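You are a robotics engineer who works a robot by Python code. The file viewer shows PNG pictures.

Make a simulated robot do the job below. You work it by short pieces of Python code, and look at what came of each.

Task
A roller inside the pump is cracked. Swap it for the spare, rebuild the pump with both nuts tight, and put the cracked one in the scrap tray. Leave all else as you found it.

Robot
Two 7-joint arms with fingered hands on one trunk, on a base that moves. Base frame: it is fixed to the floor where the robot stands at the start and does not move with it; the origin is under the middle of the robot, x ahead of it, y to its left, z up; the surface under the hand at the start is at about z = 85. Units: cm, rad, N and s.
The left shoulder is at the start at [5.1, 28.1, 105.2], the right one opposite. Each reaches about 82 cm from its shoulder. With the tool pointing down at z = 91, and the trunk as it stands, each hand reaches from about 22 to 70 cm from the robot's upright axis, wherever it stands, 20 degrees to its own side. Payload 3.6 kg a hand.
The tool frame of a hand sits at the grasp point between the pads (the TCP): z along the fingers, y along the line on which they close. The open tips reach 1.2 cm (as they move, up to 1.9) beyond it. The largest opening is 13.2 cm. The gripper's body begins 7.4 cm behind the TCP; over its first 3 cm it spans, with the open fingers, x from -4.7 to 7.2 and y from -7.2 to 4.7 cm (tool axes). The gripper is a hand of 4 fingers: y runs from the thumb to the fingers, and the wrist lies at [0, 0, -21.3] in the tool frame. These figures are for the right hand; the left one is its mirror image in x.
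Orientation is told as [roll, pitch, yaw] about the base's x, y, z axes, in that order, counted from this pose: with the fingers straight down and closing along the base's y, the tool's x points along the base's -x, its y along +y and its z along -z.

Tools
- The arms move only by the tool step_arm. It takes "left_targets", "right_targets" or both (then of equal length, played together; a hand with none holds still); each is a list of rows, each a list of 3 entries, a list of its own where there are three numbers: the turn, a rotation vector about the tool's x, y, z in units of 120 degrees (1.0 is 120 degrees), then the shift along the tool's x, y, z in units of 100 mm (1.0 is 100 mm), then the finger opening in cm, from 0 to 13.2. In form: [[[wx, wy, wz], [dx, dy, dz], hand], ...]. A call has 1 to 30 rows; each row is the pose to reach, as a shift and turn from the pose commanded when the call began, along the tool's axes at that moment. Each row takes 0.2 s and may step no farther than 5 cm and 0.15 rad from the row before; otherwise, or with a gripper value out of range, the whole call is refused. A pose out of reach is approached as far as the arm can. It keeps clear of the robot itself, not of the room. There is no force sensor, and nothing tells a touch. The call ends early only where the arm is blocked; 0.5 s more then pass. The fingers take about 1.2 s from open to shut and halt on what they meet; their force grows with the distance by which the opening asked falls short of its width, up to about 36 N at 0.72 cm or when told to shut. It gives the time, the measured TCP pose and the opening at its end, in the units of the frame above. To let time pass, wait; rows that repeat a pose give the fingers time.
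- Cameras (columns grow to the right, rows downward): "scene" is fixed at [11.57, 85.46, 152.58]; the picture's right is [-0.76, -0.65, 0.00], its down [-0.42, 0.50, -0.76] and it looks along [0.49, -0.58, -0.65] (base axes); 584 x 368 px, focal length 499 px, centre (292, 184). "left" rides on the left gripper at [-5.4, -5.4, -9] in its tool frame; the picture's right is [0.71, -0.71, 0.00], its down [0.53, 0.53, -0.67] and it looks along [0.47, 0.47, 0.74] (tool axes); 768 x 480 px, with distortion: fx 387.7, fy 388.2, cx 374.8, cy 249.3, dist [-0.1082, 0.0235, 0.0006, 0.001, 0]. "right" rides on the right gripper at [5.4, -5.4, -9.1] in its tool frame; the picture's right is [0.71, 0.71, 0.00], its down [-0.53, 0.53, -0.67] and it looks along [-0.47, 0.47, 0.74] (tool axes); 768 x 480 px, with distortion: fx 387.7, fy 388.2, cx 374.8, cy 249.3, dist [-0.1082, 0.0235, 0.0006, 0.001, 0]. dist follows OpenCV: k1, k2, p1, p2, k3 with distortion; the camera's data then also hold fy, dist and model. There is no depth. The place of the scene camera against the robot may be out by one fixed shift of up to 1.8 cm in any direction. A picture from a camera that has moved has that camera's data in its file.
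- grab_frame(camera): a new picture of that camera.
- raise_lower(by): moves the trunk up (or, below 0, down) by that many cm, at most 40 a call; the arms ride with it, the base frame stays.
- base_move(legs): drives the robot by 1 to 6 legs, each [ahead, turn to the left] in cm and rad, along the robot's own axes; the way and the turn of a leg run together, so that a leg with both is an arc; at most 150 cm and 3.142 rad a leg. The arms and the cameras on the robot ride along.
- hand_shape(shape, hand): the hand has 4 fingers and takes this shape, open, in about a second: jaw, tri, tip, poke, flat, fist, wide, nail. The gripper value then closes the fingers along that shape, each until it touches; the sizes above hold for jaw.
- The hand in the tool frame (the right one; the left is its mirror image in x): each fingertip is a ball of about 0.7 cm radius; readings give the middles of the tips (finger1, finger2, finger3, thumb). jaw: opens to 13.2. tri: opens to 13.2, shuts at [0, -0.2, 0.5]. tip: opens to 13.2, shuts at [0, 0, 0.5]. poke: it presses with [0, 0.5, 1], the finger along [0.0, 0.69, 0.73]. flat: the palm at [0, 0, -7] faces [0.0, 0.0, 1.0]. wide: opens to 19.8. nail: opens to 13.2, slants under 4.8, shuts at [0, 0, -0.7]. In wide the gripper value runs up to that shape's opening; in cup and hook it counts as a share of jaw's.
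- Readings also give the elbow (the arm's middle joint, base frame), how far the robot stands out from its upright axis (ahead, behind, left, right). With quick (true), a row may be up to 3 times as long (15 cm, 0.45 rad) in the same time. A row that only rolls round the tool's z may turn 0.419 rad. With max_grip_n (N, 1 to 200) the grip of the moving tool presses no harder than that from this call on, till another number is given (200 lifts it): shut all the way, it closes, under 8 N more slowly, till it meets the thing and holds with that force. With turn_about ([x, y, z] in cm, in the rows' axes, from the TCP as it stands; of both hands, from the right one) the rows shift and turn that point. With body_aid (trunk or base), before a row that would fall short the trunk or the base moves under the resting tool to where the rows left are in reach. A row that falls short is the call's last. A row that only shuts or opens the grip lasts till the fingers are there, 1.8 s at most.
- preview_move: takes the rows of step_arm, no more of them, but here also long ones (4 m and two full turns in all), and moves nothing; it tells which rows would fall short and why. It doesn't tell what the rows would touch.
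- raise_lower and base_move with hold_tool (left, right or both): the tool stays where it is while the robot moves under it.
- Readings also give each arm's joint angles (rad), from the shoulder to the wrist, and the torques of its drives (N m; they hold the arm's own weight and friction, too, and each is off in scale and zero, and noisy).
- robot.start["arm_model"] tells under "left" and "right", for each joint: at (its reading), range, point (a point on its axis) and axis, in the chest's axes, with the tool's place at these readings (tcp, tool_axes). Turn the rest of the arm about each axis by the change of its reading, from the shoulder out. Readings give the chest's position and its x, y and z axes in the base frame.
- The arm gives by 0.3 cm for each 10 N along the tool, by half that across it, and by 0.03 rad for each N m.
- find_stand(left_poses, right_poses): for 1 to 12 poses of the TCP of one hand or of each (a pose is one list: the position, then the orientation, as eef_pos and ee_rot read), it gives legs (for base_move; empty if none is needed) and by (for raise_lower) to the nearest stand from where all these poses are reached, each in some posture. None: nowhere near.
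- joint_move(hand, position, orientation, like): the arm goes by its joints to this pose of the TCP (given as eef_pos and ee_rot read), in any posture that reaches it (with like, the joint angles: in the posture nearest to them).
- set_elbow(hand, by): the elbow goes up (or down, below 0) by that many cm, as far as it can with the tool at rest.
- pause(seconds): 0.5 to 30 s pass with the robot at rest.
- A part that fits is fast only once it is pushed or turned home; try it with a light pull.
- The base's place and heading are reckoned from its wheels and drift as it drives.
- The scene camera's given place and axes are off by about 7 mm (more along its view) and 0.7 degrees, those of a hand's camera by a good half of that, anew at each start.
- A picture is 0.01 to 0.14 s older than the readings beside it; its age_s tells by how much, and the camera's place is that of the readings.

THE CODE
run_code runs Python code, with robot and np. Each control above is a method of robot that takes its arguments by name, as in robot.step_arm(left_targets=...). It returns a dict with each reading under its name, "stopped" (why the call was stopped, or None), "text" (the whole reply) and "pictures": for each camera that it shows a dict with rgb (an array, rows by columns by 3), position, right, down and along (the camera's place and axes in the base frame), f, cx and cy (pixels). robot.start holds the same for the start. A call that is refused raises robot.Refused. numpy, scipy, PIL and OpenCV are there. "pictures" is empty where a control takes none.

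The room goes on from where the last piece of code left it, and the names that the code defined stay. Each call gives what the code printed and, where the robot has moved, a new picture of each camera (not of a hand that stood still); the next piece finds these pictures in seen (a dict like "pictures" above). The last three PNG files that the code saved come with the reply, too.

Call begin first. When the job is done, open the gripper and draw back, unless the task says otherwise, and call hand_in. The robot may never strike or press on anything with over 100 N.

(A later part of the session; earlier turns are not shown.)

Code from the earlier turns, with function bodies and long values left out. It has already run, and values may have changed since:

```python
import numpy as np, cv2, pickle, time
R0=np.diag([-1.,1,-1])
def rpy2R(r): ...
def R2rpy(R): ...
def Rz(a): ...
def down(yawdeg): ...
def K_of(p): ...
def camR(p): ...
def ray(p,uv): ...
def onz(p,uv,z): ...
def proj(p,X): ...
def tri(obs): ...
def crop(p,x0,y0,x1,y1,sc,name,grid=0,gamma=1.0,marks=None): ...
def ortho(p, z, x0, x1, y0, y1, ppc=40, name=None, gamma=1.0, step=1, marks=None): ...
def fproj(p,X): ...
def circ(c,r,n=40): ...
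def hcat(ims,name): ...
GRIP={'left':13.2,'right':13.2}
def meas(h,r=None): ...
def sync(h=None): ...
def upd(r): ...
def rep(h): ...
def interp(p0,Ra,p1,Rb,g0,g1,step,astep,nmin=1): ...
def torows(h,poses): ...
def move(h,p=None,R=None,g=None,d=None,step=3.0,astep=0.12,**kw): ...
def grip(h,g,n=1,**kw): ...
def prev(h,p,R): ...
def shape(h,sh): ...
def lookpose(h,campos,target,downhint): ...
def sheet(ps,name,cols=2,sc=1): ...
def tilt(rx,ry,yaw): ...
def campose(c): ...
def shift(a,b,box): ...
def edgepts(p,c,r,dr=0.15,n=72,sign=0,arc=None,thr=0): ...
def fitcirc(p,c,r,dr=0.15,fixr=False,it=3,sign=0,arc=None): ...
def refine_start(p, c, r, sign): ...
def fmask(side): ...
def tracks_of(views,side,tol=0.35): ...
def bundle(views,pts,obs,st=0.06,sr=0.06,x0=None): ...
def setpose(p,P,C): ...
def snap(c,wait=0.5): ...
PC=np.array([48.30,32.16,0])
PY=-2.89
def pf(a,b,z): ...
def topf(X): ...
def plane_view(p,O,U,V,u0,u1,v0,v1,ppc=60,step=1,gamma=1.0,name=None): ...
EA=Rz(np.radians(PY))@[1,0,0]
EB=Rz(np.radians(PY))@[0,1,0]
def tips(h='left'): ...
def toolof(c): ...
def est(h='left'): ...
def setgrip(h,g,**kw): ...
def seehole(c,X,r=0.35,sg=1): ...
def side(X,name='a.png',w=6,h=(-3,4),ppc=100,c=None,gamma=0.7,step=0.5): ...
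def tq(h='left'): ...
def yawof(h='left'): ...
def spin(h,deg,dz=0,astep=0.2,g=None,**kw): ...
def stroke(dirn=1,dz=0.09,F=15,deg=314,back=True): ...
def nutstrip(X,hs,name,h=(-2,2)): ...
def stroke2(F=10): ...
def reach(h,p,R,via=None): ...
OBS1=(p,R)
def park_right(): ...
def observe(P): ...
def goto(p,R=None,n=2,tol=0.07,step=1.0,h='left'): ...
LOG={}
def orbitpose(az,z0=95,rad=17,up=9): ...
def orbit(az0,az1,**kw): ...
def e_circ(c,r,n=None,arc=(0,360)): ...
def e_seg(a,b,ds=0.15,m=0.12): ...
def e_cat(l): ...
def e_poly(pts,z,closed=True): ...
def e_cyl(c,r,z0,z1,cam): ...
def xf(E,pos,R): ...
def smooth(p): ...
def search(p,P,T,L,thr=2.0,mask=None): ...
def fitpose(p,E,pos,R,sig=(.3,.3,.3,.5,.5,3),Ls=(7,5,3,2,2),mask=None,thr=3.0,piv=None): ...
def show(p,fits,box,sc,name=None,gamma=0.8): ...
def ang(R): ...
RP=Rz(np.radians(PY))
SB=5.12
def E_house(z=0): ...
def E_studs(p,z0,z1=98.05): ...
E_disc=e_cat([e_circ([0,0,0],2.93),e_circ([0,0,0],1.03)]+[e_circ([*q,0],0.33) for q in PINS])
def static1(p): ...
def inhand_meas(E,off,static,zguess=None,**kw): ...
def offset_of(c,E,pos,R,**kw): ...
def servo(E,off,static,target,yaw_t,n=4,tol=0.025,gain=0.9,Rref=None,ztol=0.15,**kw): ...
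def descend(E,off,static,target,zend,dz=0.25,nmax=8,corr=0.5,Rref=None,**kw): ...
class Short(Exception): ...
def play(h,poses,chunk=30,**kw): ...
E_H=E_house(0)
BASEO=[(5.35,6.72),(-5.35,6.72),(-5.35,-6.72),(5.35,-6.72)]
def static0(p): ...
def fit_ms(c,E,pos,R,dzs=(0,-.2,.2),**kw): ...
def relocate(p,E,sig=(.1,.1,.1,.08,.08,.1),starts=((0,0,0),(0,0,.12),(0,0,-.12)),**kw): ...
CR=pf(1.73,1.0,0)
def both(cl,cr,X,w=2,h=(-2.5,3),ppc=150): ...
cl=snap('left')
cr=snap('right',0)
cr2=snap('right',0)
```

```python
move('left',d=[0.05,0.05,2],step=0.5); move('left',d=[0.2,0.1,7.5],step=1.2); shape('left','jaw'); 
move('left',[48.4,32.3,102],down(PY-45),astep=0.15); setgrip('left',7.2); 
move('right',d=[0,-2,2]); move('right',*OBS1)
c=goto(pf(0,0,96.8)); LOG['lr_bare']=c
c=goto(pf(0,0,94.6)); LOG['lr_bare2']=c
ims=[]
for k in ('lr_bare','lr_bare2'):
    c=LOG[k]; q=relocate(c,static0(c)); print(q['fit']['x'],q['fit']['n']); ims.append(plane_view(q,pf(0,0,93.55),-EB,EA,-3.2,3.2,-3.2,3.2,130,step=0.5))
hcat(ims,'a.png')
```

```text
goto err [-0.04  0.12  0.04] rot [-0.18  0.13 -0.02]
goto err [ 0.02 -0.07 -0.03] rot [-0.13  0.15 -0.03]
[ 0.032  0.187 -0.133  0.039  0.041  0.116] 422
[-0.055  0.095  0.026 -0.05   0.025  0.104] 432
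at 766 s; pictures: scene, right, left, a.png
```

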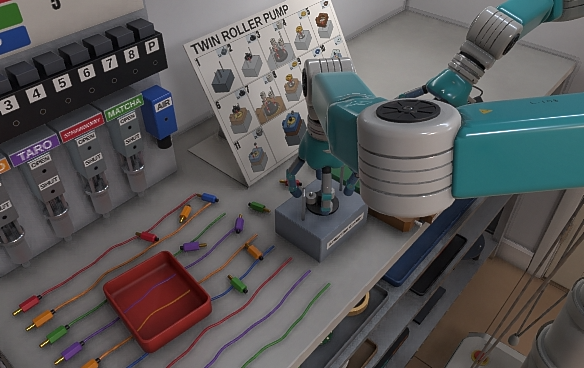

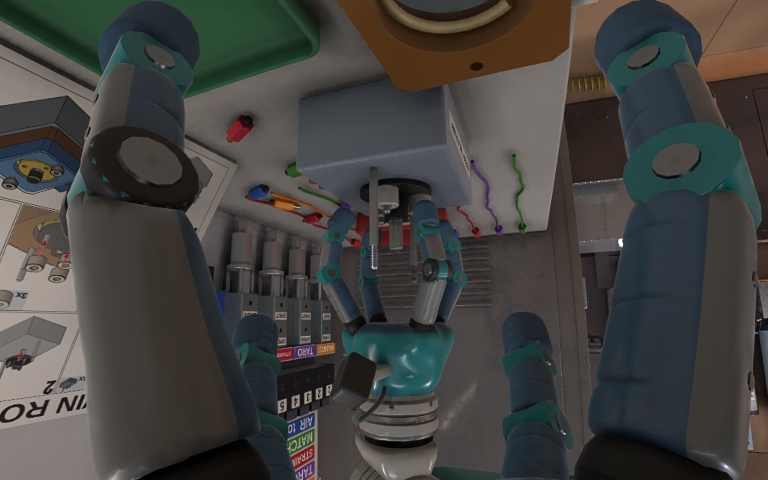

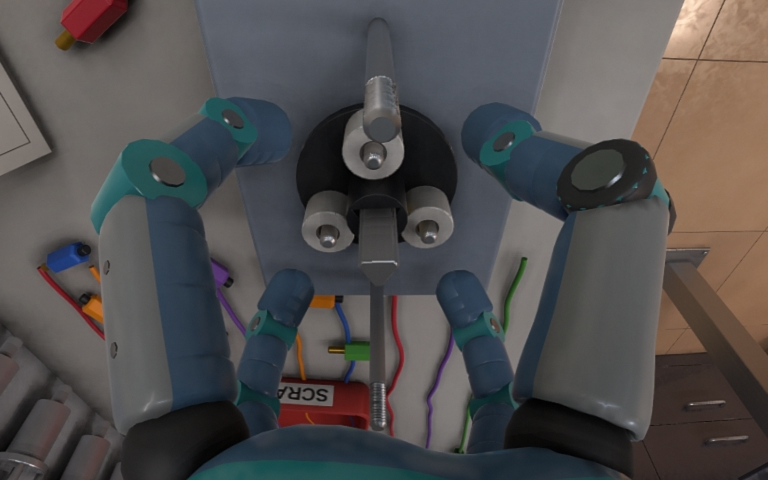

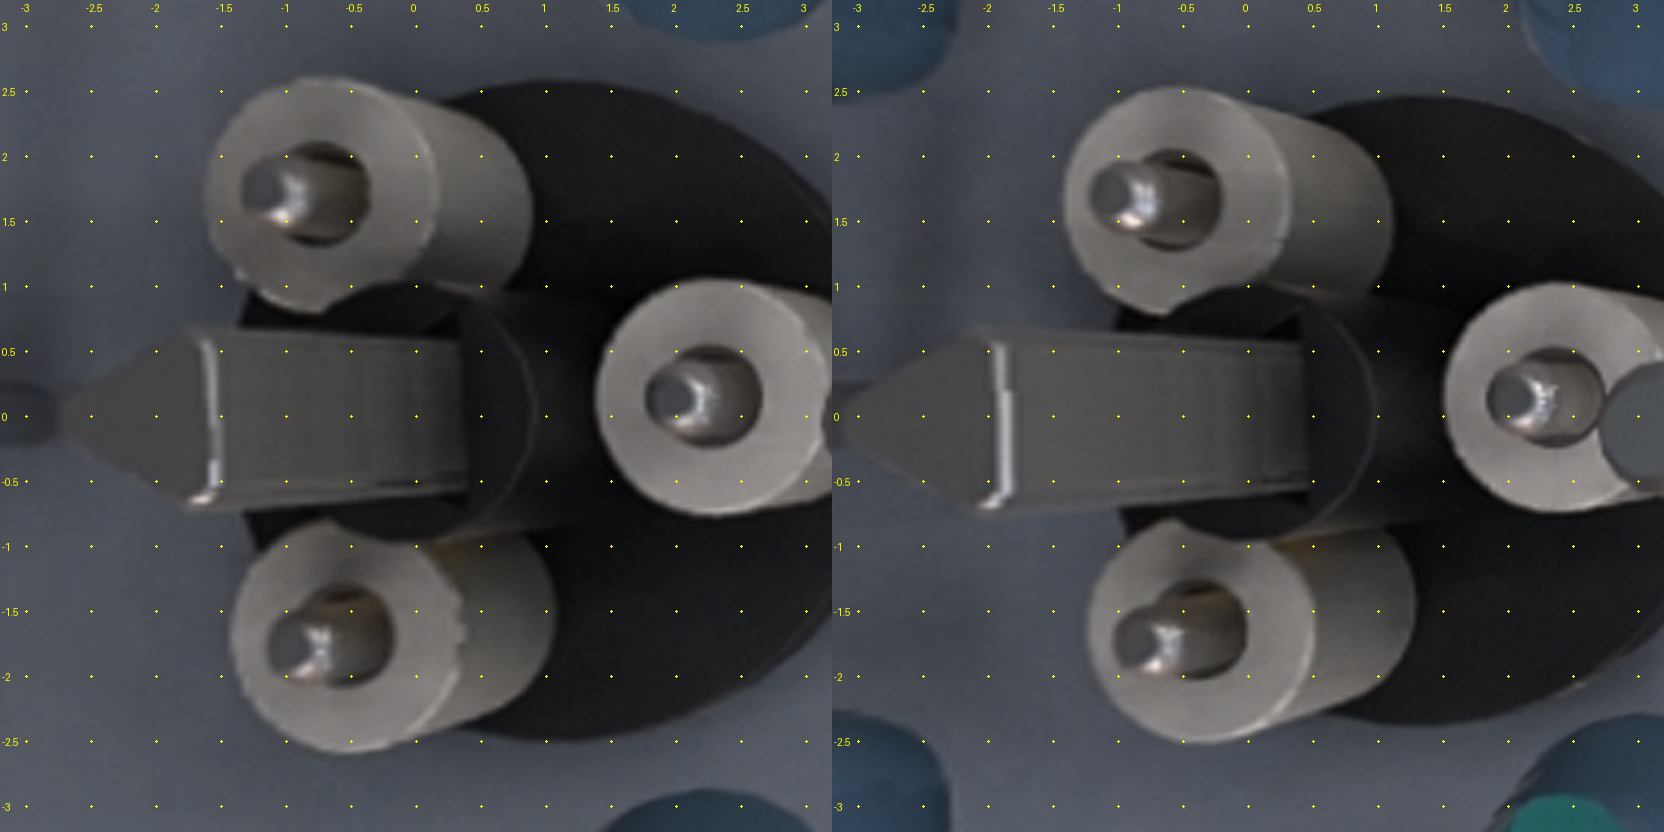

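```python
def center_on(E,guess,Rg,tcp_off,n=2,tol=0.06,step=0.5,dzs=(0,-.2,.2)):
    # bring TCP to part position + tcp_off, measured in the same picture
    for k in range(n+1):
        c=snap('left'); f=fit_ms(c,E,guess,Rg,dzs=dzs); e=f['pos']+np.array(tcp_off)-toolof(c)[0]
        print('  part',f['pos'].round(2),ang(f['R']).round(1),f['n'],'err',e.round(2))
        if np.abs(e).max()<tol or k==n: break
        move('left',d=e*(0.85 if np.linalg.norm(e)<0.5 else 1),step=step)
    return c,f
move('left',d=[0,0,7.5],step=1.5); park_right()
move('left',[45.75,5.6,101.5],down(-45)); move('left',[45.75,5.6,91],step=1.5)
c,f=center_on(E_disc,[45.7,5.55,88.15],Rz(-0.01),[0,0,2.5],n=1)
c,f=center_on(E_disc,[45.7,5.55,88.15],Rz(-0.01),[0,0,0.42],n=2)
```

```text
part [45.58  5.51 88.14] [-0.3 -0.1 -0.4] 226 err [-0.06 -0.03 -0.21]
  part [45.62  5.5  88.2 ] [-0.2 -0.  -0.4] 225 err [ 0.   -0.03 -0.13]
  part [45.63  5.49 88.2 ] [-0.2 -0.  -0.4] 226 err [ 0.   -0.03 -2.21]
  part [45.76  5.49 88.08] [-0.1 -0.1 -0.6] 228 err [ 0.16  0.01 -0.01]
  part [45.67  5.53 88.18] [-0.1 -0.  -0.7] 227 err [ 0.01  0.09 -0.03]
at 780 s; pictures: scene, right, left
```

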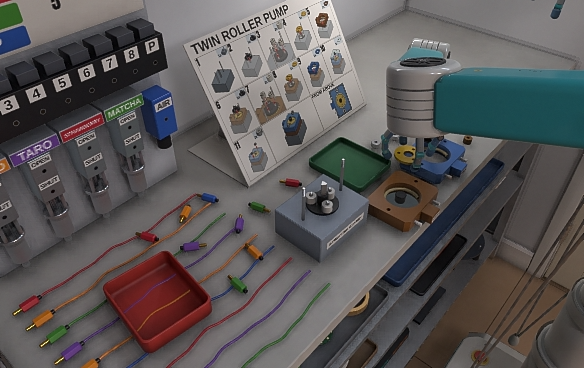

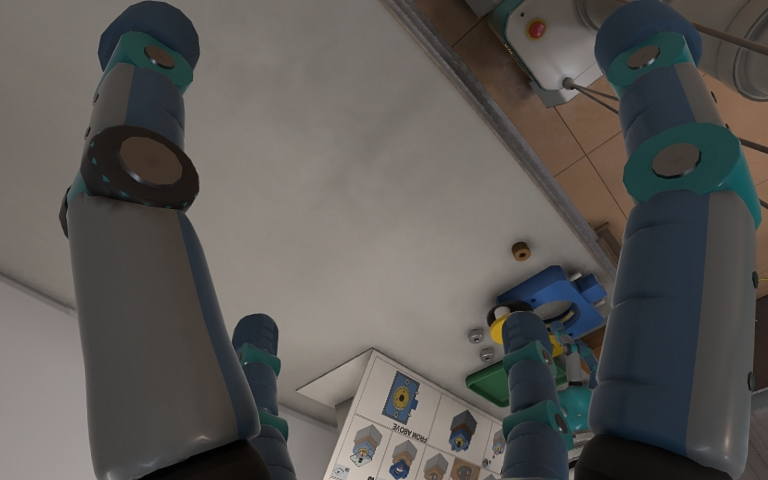

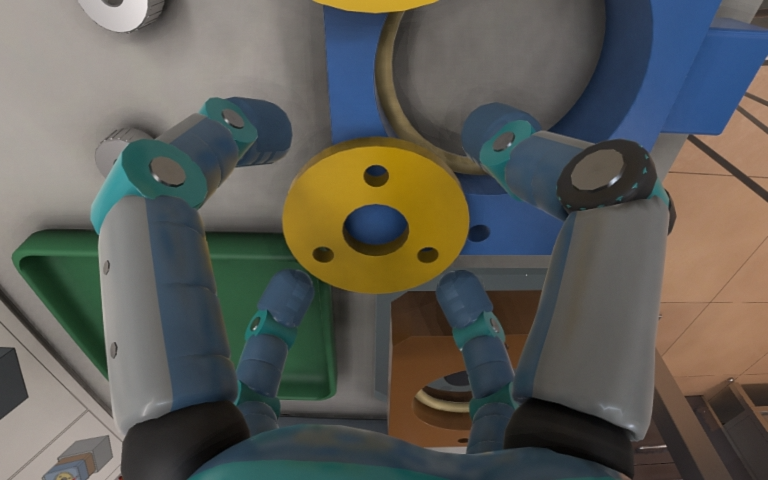

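```python
move('left',d=[0,0.04,-0.03]); grip('left',0,max_grip_n=7); rep('left'); move('left',d=[0,0,2],step=0.4); c=snap('left')
tp,tR=toolof(c); f=fit_ms(c,E_disc,tp-[0,0,0.4],Rz(-0.01)); OFFD=(tR.T@(f['pos']-tp),tR.T@f['R']); print(OFFD[0],ang(f['R']),f['n'])
move('left',d=[0,0,11.5],step=2); move('left',[48.42,32.3,102],down(PY-45+3.7)); observe(OBS1)
def inhand_meas(E,off,static,**kw):
    c=snap('left'); q=relocate(c,static(c)); tp,tR=toolof(c)
    f=fitpose(c,E,tp+tR@off[0],tR@off[1],**kw)     # in the raw picture frame
    Q=q['fit']['Q']; f=dict(f); f['pos']=q['position']+Q.T@(f['pos']-c['position']); f['R']=Q.T@f['R']
    return c,q,f
move('left',[48.42,32.3,97.8],step=1)
c,q,f=servo(E_disc,OFFD,static0,[0.02,-0.02,97.3],3.0,n=2,tol=0.06)
move('left',d=[0,0,-2.6],step=0.4)
c,q,f=servo(E_disc,OFFD,static0,[0.02,-0.03,94.6],3.0,n=4,tol=0.035)
show(q,[q['fit'],f],(200,0,560,430),2.4,'b.png'); side(pf(-0.65,0.25,94),w=5,h=(-3,4),ppc=100,name='a.png')
```

```text
left t 781.9 pos [45.62, 5.52, 88.63] rpy [  0.1   0.1 -45.1] w 5.5 q [1.288, 0.41, -1.468, 1.391, -1.773, 1.3, -1.105] | cmd [45.83  5.59 88.57]
[-0.011  0.035  0.4  ] [-0.042 -0.117  0.342] 199
  part [ 0.107 -0.008 97.149] [0.11 0.25 4.17] n 178 327 cam [ 0.06  0.01  0.05  0.1  -0.02  0.03] cmd [48.42 32.3  97.8 ]
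  part [ 0.021 -0.032 97.399] [-0.19 -0.11  3.2 ] n 176 314 cam [-0.01  0.06  0.06  0.11 -0.01 -0.03] cmd [48.34 32.29 97.94]
  part [-0.042 -0.069 94.708] [-0.26  0.14  3.07] n 179 416 cam [-0.08  0.19  0.08  0.09 -0.14  0.18] cmd [48.34 32.29 95.34]
  part [-0.036 -0.052 94.728] [-0.29  0.05  3.1 ] n 177 423 cam [-0.07  0.18  0.09  0.12 -0.11  0.17] cmd [48.4  32.33 95.34]
  part [-0.017  0.042 94.722] [-0.37  0.03  3.12] n 180 383 cam [-0.07 -0.02  0.09  0.12 -0.08  0.15] cmd [48.45 32.34 95.34]
  part [ 0.091 -0.014 94.816] [-0.23  0.05  3.04] n 182 383 cam [ 0.03  0.1   0.05  0.08 -0.01  0.15] cmd [48.48 32.28 95.34]
  part [ 0.034 -0.003 94.603] [-0.3   0.08  3.11] n 181 395 cam [-0.05 -0.    0.1   0.06 -0.08  0.08] cmd [48.42 32.27 95.14]
at 801 s; pictures: scene, right, left, b.png, a.png
```

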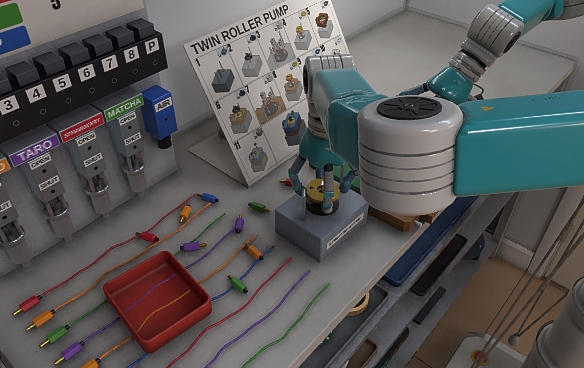

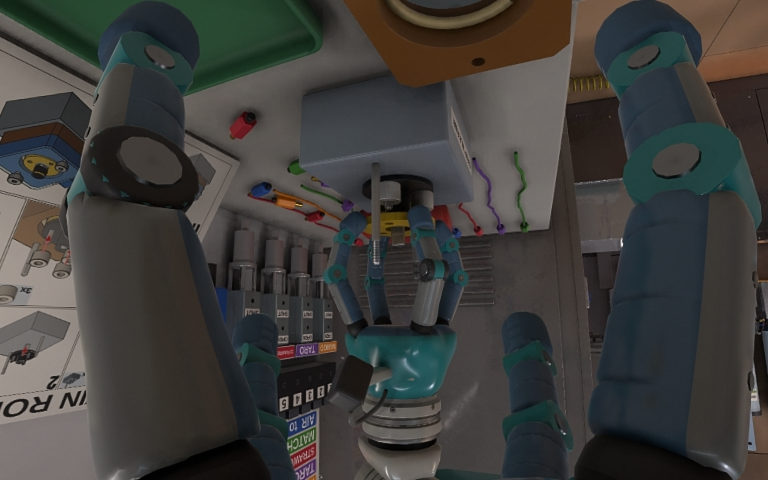

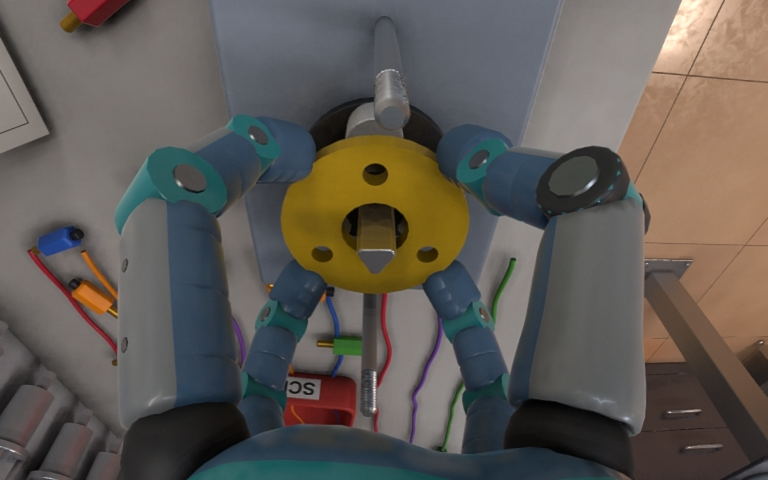

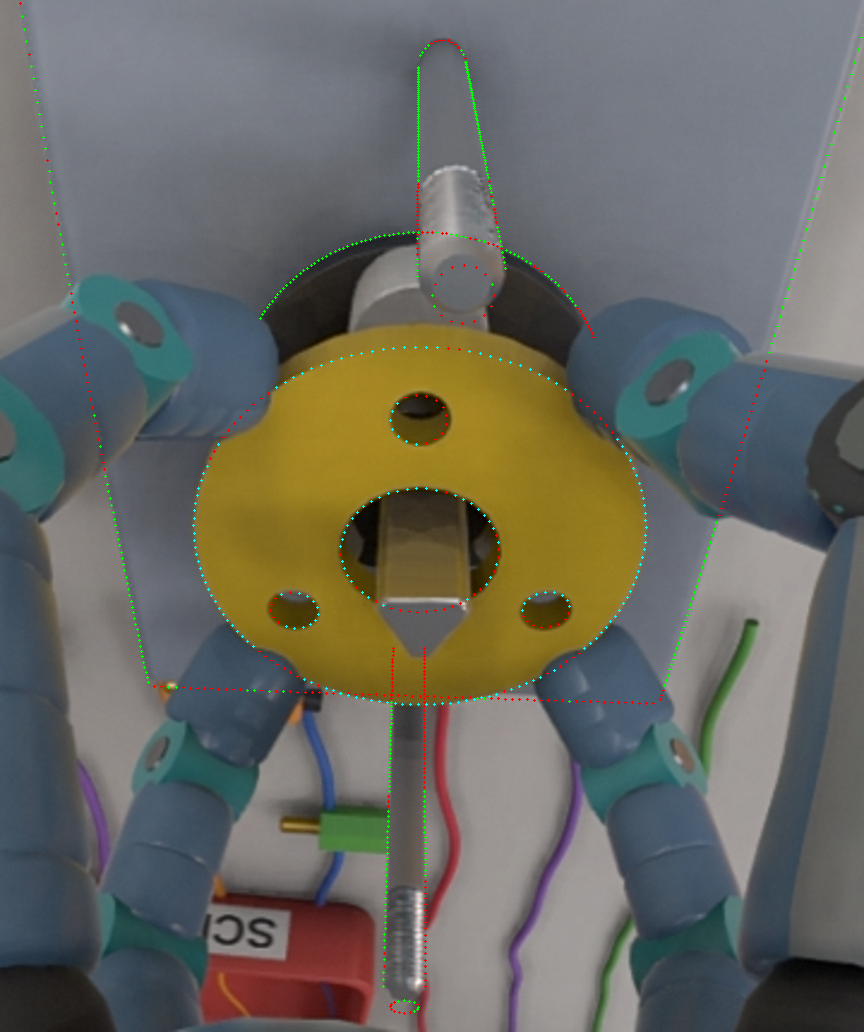

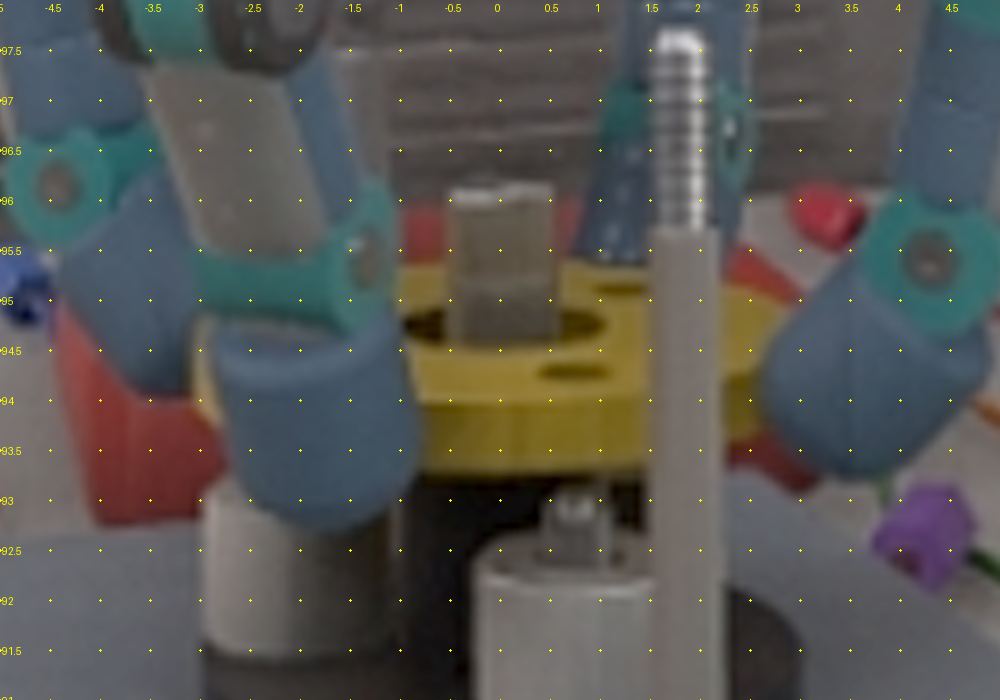

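```python
c,q,f=descend(E_disc,OFFD,static0,[0.02,-0.02],93.52,dz=0.3,corr=0.4,nmax=6)
side(pf(-0.65,0.25,94),w=5,h=(-3,4),ppc=100,name='a.png')
```

```text
part [ 0.082  0.008 94.325] [-0.09 -0.01  3.07] n 171 378 lag 0.01 [13.14  5.79  5.73]
  part [ 0.011  0.043 94.02 ] [-0.32  0.03  2.91] n 178 385 lag 0.00 [13.13  5.86  5.97]
  part [-0.01   0.025 93.76 ] [-0.29 -0.05  2.03] n 175 393 lag 0.04 [12.85  6.21  5.78]
  part [ 0.019 -0.053 93.538] [-0.24  0.12  1.92] n 166 417 lag 0.06 [13.01  5.66  6.06]
at 807 s; pictures: scene, left, a.png
```

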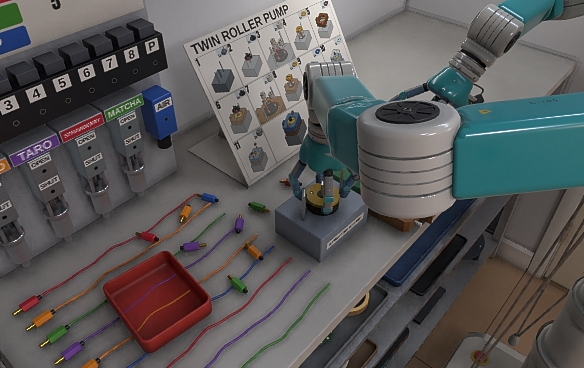

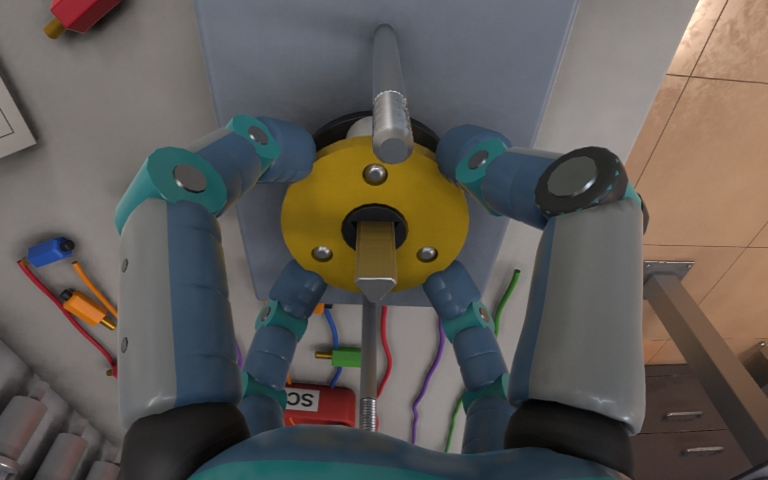

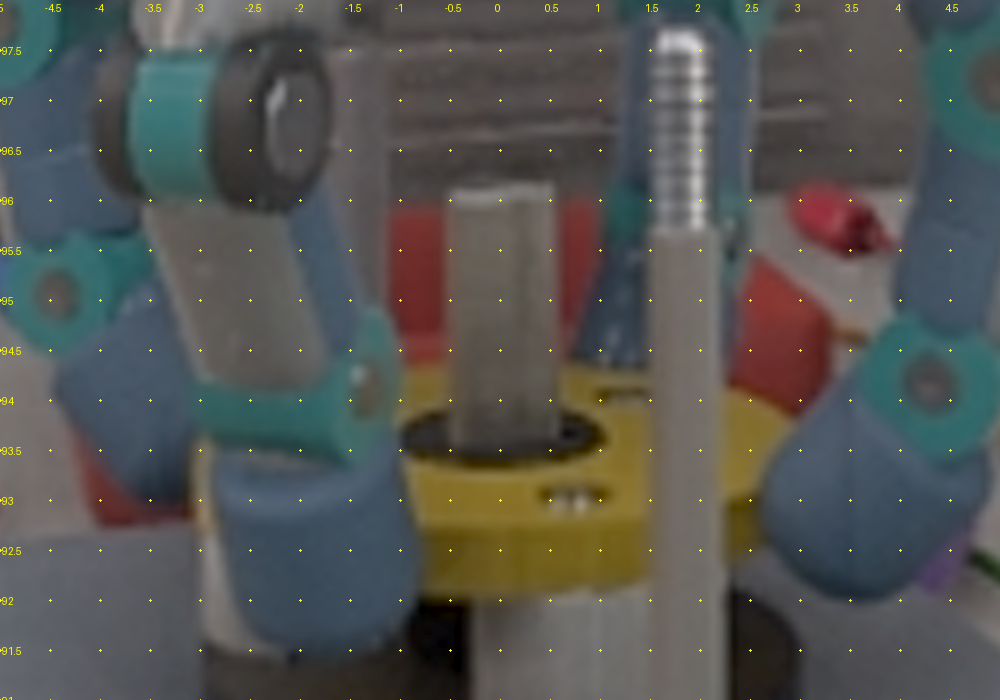

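```python
grip('left',7.3); c=snap('left'); q=relocate(c,static0(c)); f=fit_ms(q,E_disc,pf(0,0,93.5),Rz(np.radians(PY+2.5))); print(topf(f['pos']),ang(RP.T@f['R']),f['n']); LOG['ld_done']=c
move('left',d=[0,0,7],step=1.2); move('left',pf(-1.55,0,103),down(PY)); shape('left','wide'); GRIP['left']=19.8; setgrip('left',14.6)
def static_s(p): return e_cat([xf(e_poly(BASEO,90.92),PC,RP),E_studs(p,91.1)])
ims=[]
for z in (101.1,98.5):
    c=goto(pf(-1.7,0.05,z),n=1); LOG['bare_%d'%z]=c
    q=relocate(c,static_s(c)); f=fit_ms(q,E_disc,pf(0,0,93.5),Rz(np.radians(PY+2.5))); print(q['fit']['x'],q['fit']['n'],topf(f['pos']),ang(RP.T@f['R']),f['n'])
    ims.append(show(q,[q['fit'],f],(180,0,560,330),2.3))
hcat(ims,'a.png')
for k in ('brown_above','brown_pre','brown_seat','brown_1','brown_3','brown_5','brown_7','brown_8'):
    c=LOG[k]; tp=toolof(c)[0]; z=93.65 if k in('brown_above','brown_pre') else tp[2]+0.5
    fh=fit_ms(c,E_H,pf(0,0,z),RP); fd=fit_ms(c,E_disc,pf(-0.04,0.05,96.2),RP)
    print(k,'house',topf(fh['pos']).round(2),ang(RP.T@fh['R']).round(2),fh['n'],'disc',topf(fd['pos']).round(2),fd['n'],'diff',(topf(fh['pos'])-topf(fd['pos'])).round(2))
```

```text
[ 0.015 -0.053 93.539] [-0.125  0.058  1.893] 190
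goto err [-0.04 -0.03  0.1 ] rot [-0.16 -0.07 -0.18]
[-0.076  0.037  0.074 -0.041  0.031 -0.123] 406 [ 0.061 -0.021 93.681] [ 0.228 -0.126  2.387] 199
goto err [ 0.06 -0.16 -0.  ] rot [-0.17 -0.09 -0.21]
[-0.021  0.125  0.096  0.032  0.07  -0.056] 412 [ 0.042 -0.003 93.629] [-0.062 -0.27   3.352] 205
brown_above house [-0.2  -0.03 93.65] [0.03 0.84 0.01] 193 disc [-0.28  0.05 96.16] 189 diff [ 0.08 -0.08 -2.5 ]
brown_pre house [ 0.07 -0.02 93.76] [-0.18  0.06  0.26] 162 disc [ 0.    0.05 96.22] 182 diff [ 0.07 -0.08 -2.45]
brown_seat house [ 0.03 -0.01 93.79] [ 0.6   0.37 -0.38] 146 disc [ 0.01  0.05 96.23] 167 diff [ 0.02 -0.05 -2.44]
brown_1 house [ 0.03  0.07 94.47] [-0.06 -0.35 -0.09] 181 disc [-0.1   0.17 96.1 ] 199 diff [ 0.14 -0.11 -1.63]
brown_3 house [-0.06 -0.06 96.46] [-0.18 -1.28 -0.06] 245 disc [-0.09  0.03 96.17] 206 diff [ 0.04 -0.09  0.3 ]
brown_5 house [-0.06  0.08 98.32] [-0.46 -0.39  0.27] 229 disc [-0.11  0.15 96.3 ] 190 diff [ 0.05 -0.07  2.02]
brown_7 house [ -0.03   0.05 100.32] [-0.5  -0.49  0.24] 237 disc [-0.05  0.13 96.27] 167 diff [ 0.02 -0.08  4.05]
brown_8 house [  0.11   0.07 101.71] [-0.43 -0.41  0.25] 227 disc [-0.07  0.08 96.28] 157 diff [ 0.18 -0.01  5.43]
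at 822 s; pictures: scene, left, a.png
```

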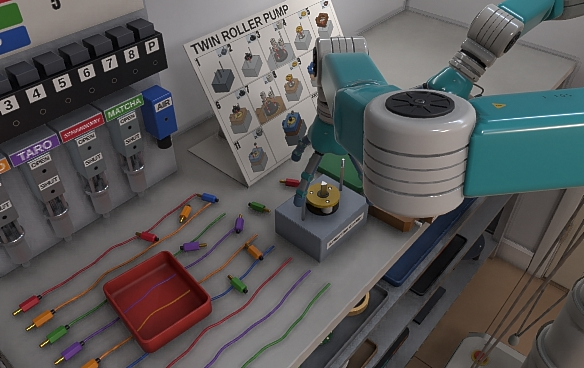

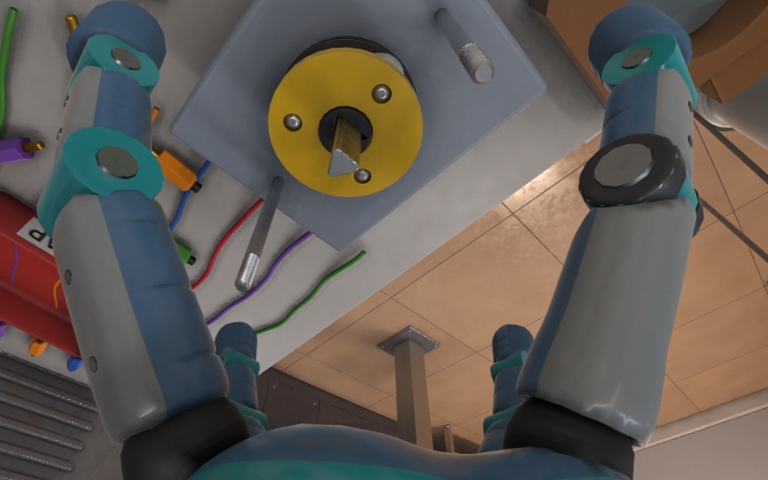

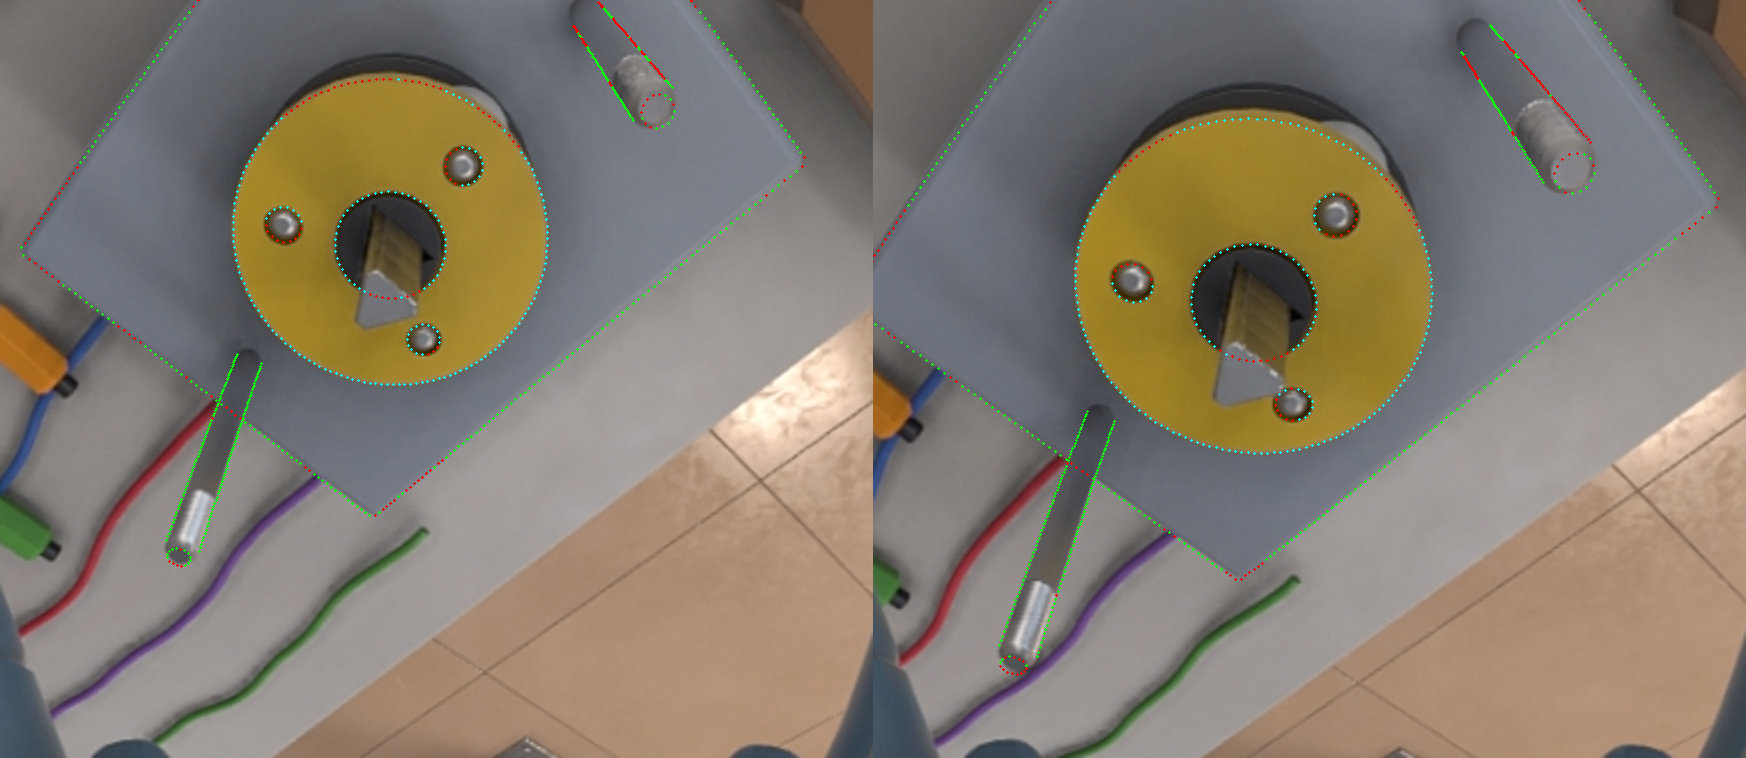

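```python
move('left',d=[0,0,5],step=1.5); park_right()
move('left',[38.45,17.55,103],down(0.5)); move('left',[38.45,17.55,92],step=2)
c,f=center_on(E_H,[40.03,17.5,88.05],Rz(0.009),[-1.7,0,3.0],n=1)
c,f=center_on(E_H,[40.03,17.5,88.05],Rz(0.009),[-1.7,0,-0.5],n=2,tol=0.1)
grip('left',0,max_grip_n=15); rep('left'); print(tips()); move('left',d=[0,0,3],step=0.6); c=snap('left')
tp,tR=toolof(c); f=fit_ms(c,E_H,tp+[1.7,0,0.5],Rz(0.009)); OFFH=(tR.T@(f['pos']-tp),tR.T@f['R']); print(OFFH[0],ang(f['R']),f['n'],ang(tR@R0))
show(c,[f],(100,0,700,420),2,'a.png')
```

```text
part [40.04 17.49 88.12] [-0.2  0.1  0.5] 323 err [ 0.01  0.07 -0.98]
  part [40.06 17.53 88.08] [-0.3 -0.   0.7] 318 err [-0.   -0.    0.01]
  part [40.08 17.52 88.07] [-0.2  0.   0.6] 311 err [ 0.03 -0.02 -3.49]
  part [39.99 17.56 88.  ] [-0.3 -0.2  0.5] 277 err [ 0.04 -0.09  0.08]
left t 836.4 pos [38.18, 17.61, 87.51] rpy [ 0.1 -0.1  0.4] w 12.16 q [1.098, 0.803, -1.463, 1.888, -1.946, 1.286, -0.208] | cmd [38.49 17.6  87.54]
[[-7.11  0.03  0.47]
 [-0.02  6.79  0.49]
 [ 6.05  0.01  0.47]
 [-0.07 -6.87  0.5 ]]
[-1.712 -0.075 -0.539] [-0.426  0.083  0.722] 238 [0.128 0.031 0.425]
at 838 s; pictures: scene, right, left, a.png
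```

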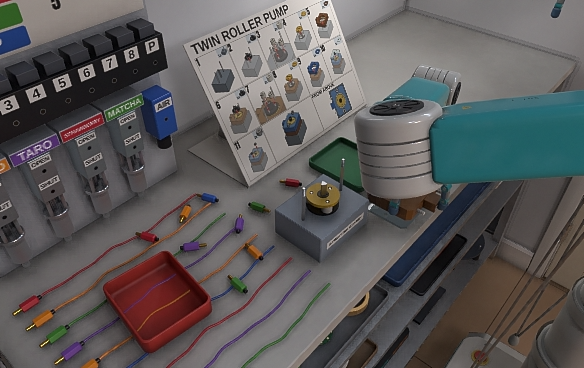

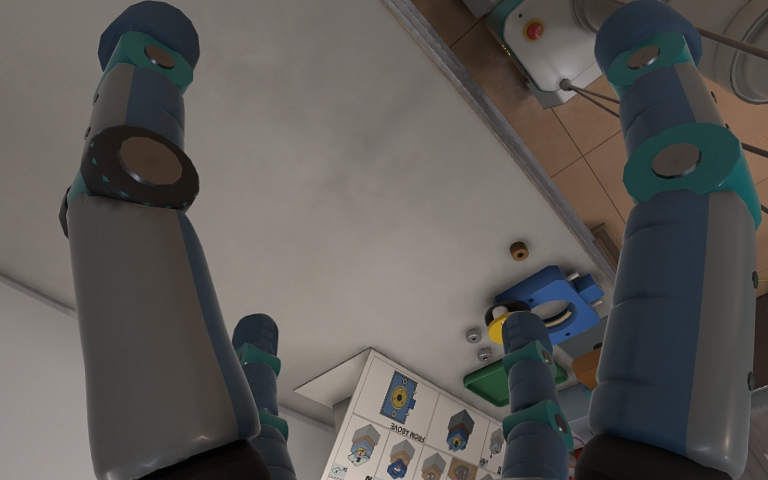

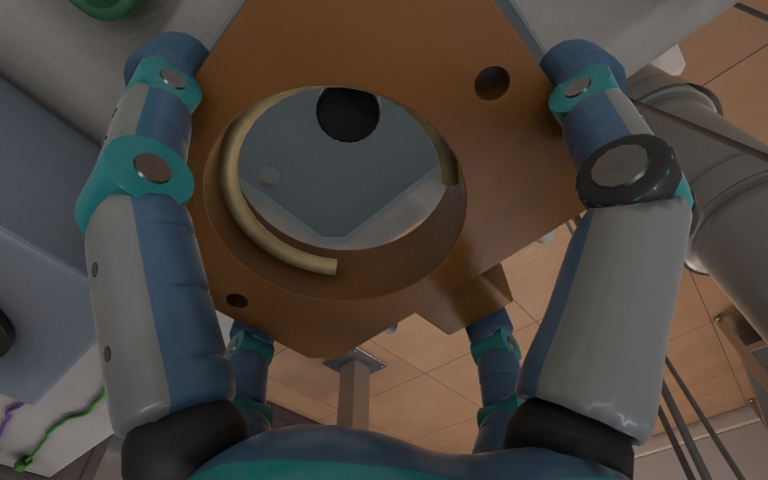

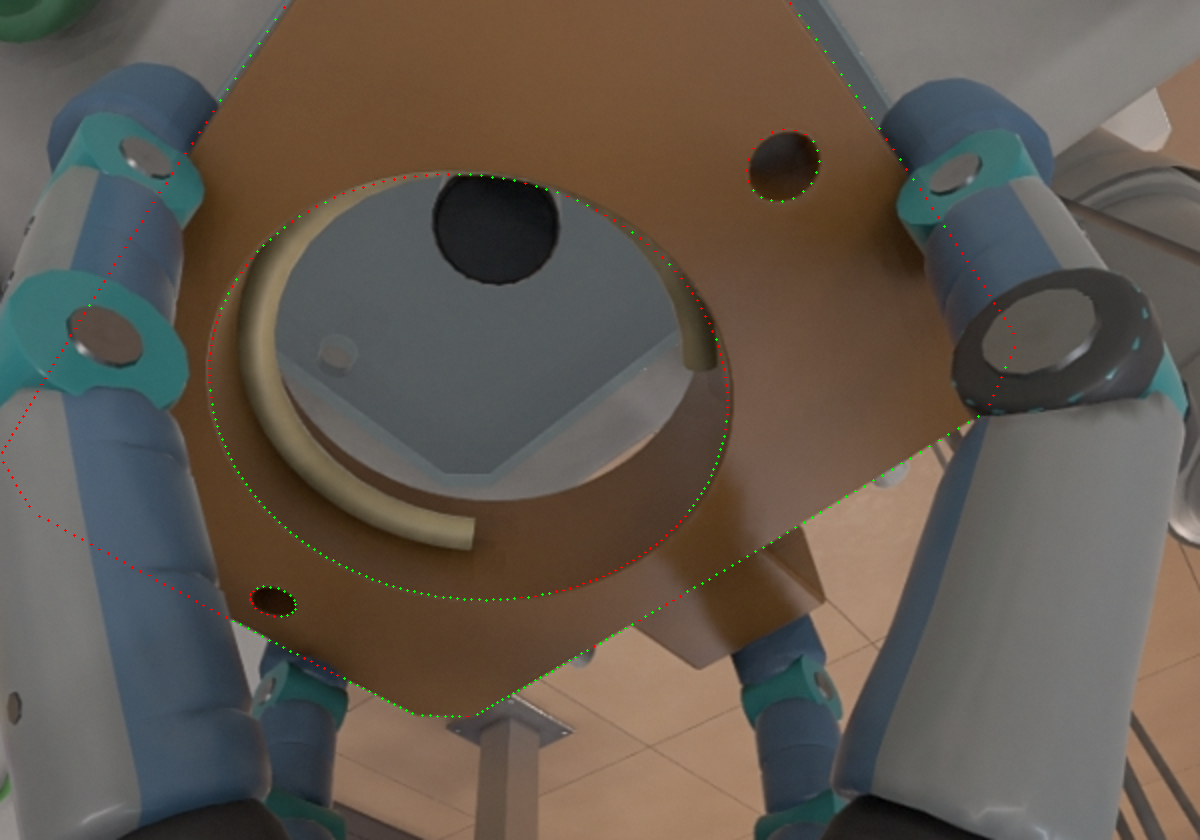

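```python
move('left',d=[0,0,13],step=2); move('left',[46.8,32.38,103.5],down(PY-0.05)); observe(OBS1)
def static_ld(p): return e_cat([xf(E_disc,pf(0.05,-0.01,93.63),Rz(np.radians(PY+2.6))),e_cyl(pf(0,SB,0),0.3,91.1,97.5,p['position']),xf(e_poly(BASEO[:3],90.92,closed=False),PC,RP)])
move('left',d=[0,0,-2.0],step=0.7)
c,q,f=servo(E_H,OFFH,static_ld,[0.0,0.02,101.55],0.22,n=4,tol=0.04)
print('raw',topf(fitpose(c,E_H,f['pos'],f['R'])['pos']))
show(q,[q['fit'],f],(180,60,560,380),2.6,'b.png'); cr=snap('right',0)
hcat([side(pf(-0.65,0.25,98),w=7,h=(-3,4),ppc=65,c=x)[0] for x in (LOG['brown_8r'],cr)],'a.png')
```

```text
part [  0.114  -0.056 101.958] [-0.2  -0.47  0.27] n 233 341 cam [ 0.   -0.03  0.07 -0.14 -0.   -0.01] cmd [ 46.8   32.38 101.5 ]
  part [  0.059   0.047 101.47 ] [-0.25 -0.38  0.2 ] n 234 338 cam [-0.04 -0.04  0.06 -0.16  0.08 -0.03] cmd [ 46.7   32.45 101.13]
  part [  0.057   0.049 101.48 ] [-0.28 -0.42  0.24] n 233 341 cam [-0.04 -0.04  0.05 -0.17  0.08 -0.04] cmd [ 46.65  32.43 101.13]
  part [ -0.049  -0.002 101.557] [-0.38 -0.57  0.31] n 231 322 cam [-0.1   0.06  0.08 -0.14  0.05 -0.04] cmd [ 46.59  32.41 101.13]
  part [ -0.053  -0.001 101.529] [-0.33 -0.55  0.28] n 236 311 cam [-0.09  0.06  0.1  -0.13  0.05 -0.03] cmd [ 46.64  32.43 101.13]
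raw [ -0.155   0.032 101.619]
at 853 s; pictures: scene, right, left, b.png, a.png
```

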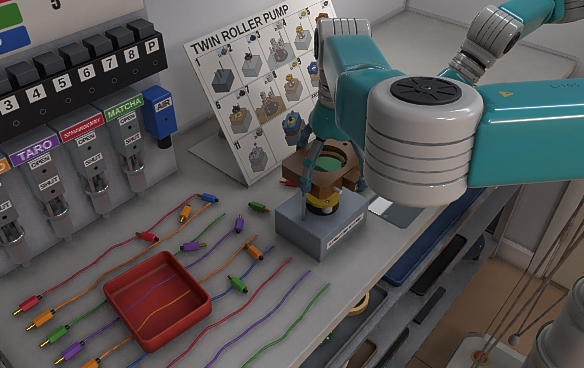

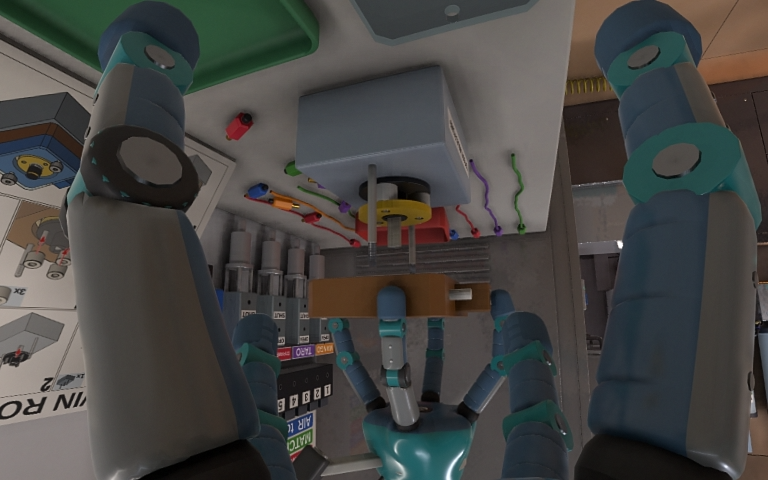

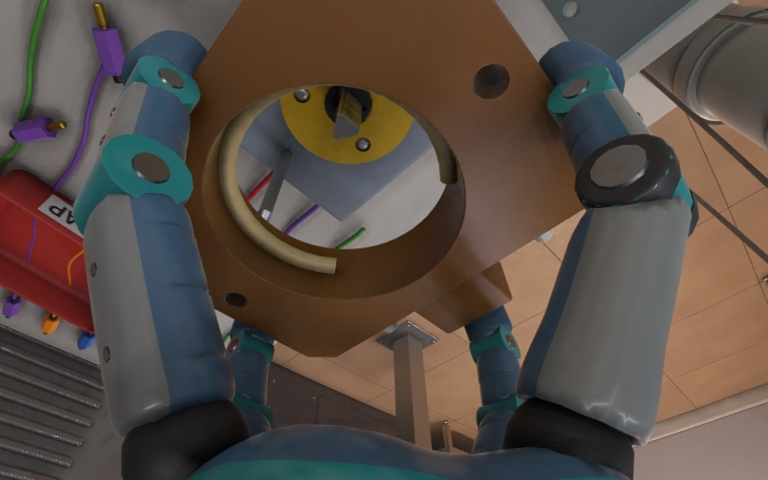

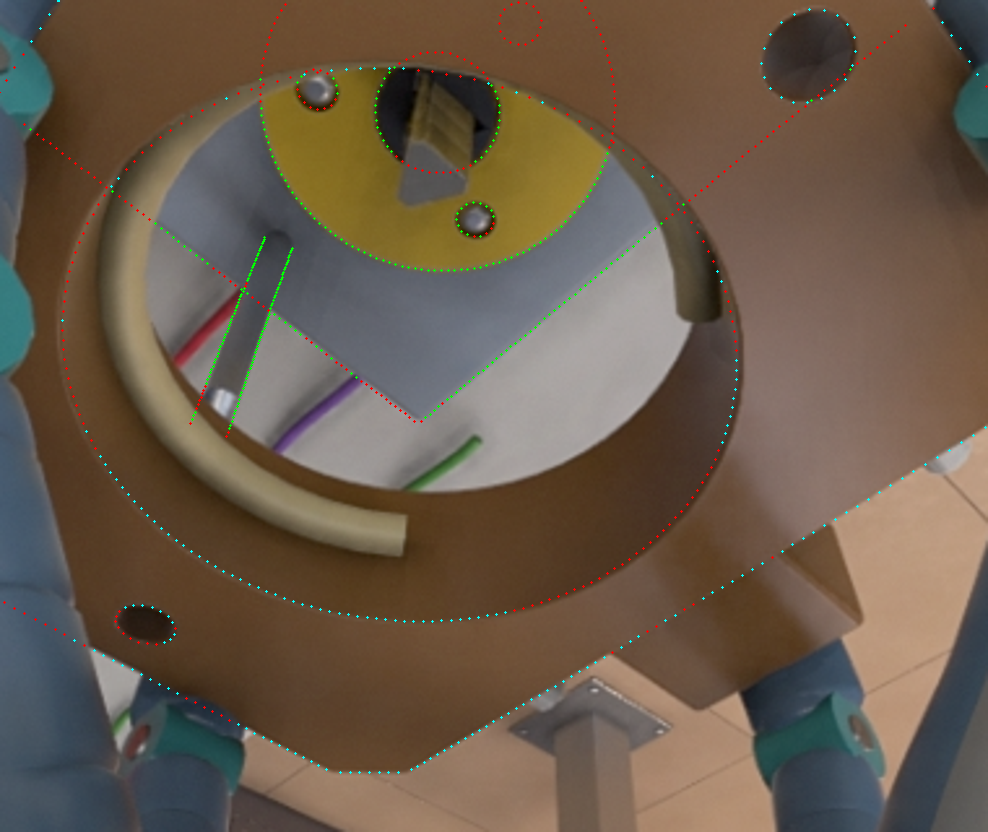

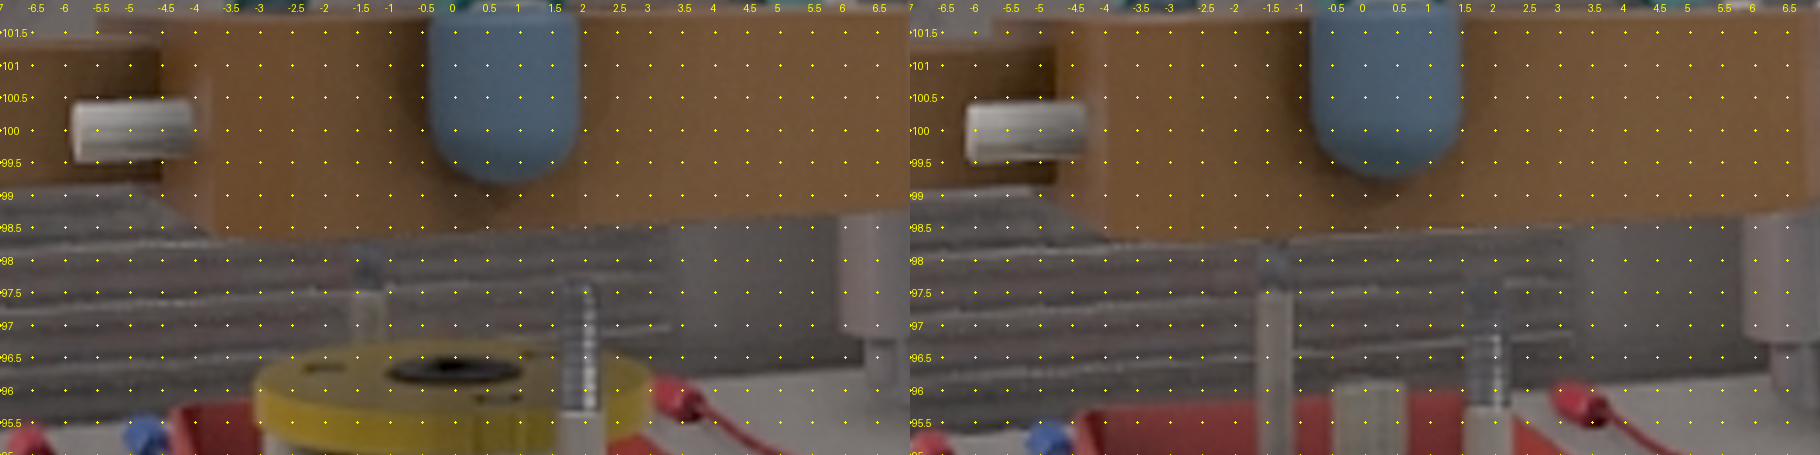

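```python
move('left',d=[0.04,0,0])
c,q,f=descend(E_H,OFFH,static_ld,[0.0,0.02],100.2,dz=0.35,corr=0.4,nmax=5)
side(pf(-0.65,0.25,98),w=7,h=(-3,4),ppc=90,name='a.png')
```

```text
part [ -0.019   0.047 101.123] [-0.25 -0.59  0.31] n 231 333 lag -0.09 [13.65  5.98  6.67]
  part [  0.036  -0.024 100.738] [-0.3  -0.65  0.32] n 238 339 lag -0.12 [13.72  5.93  6.97]
  part [  0.02   -0.035 100.373] [-0.3  -0.61  0.29] n 229 330 lag -0.14 [13.48  5.97  6.68]
  part [  0.066   0.048 100.31 ] [-0.3  -0.59  0.29] n 235 329 lag -0.03 [12.82  6.15  6.92]
  part [ -0.024   0.084 100.241] [-0.29 -0.7   0.38] n 234 321 lag 0.02 [13.63  6.15  6.9 ]
at 862 s; pictures: scene, left, a.png
```

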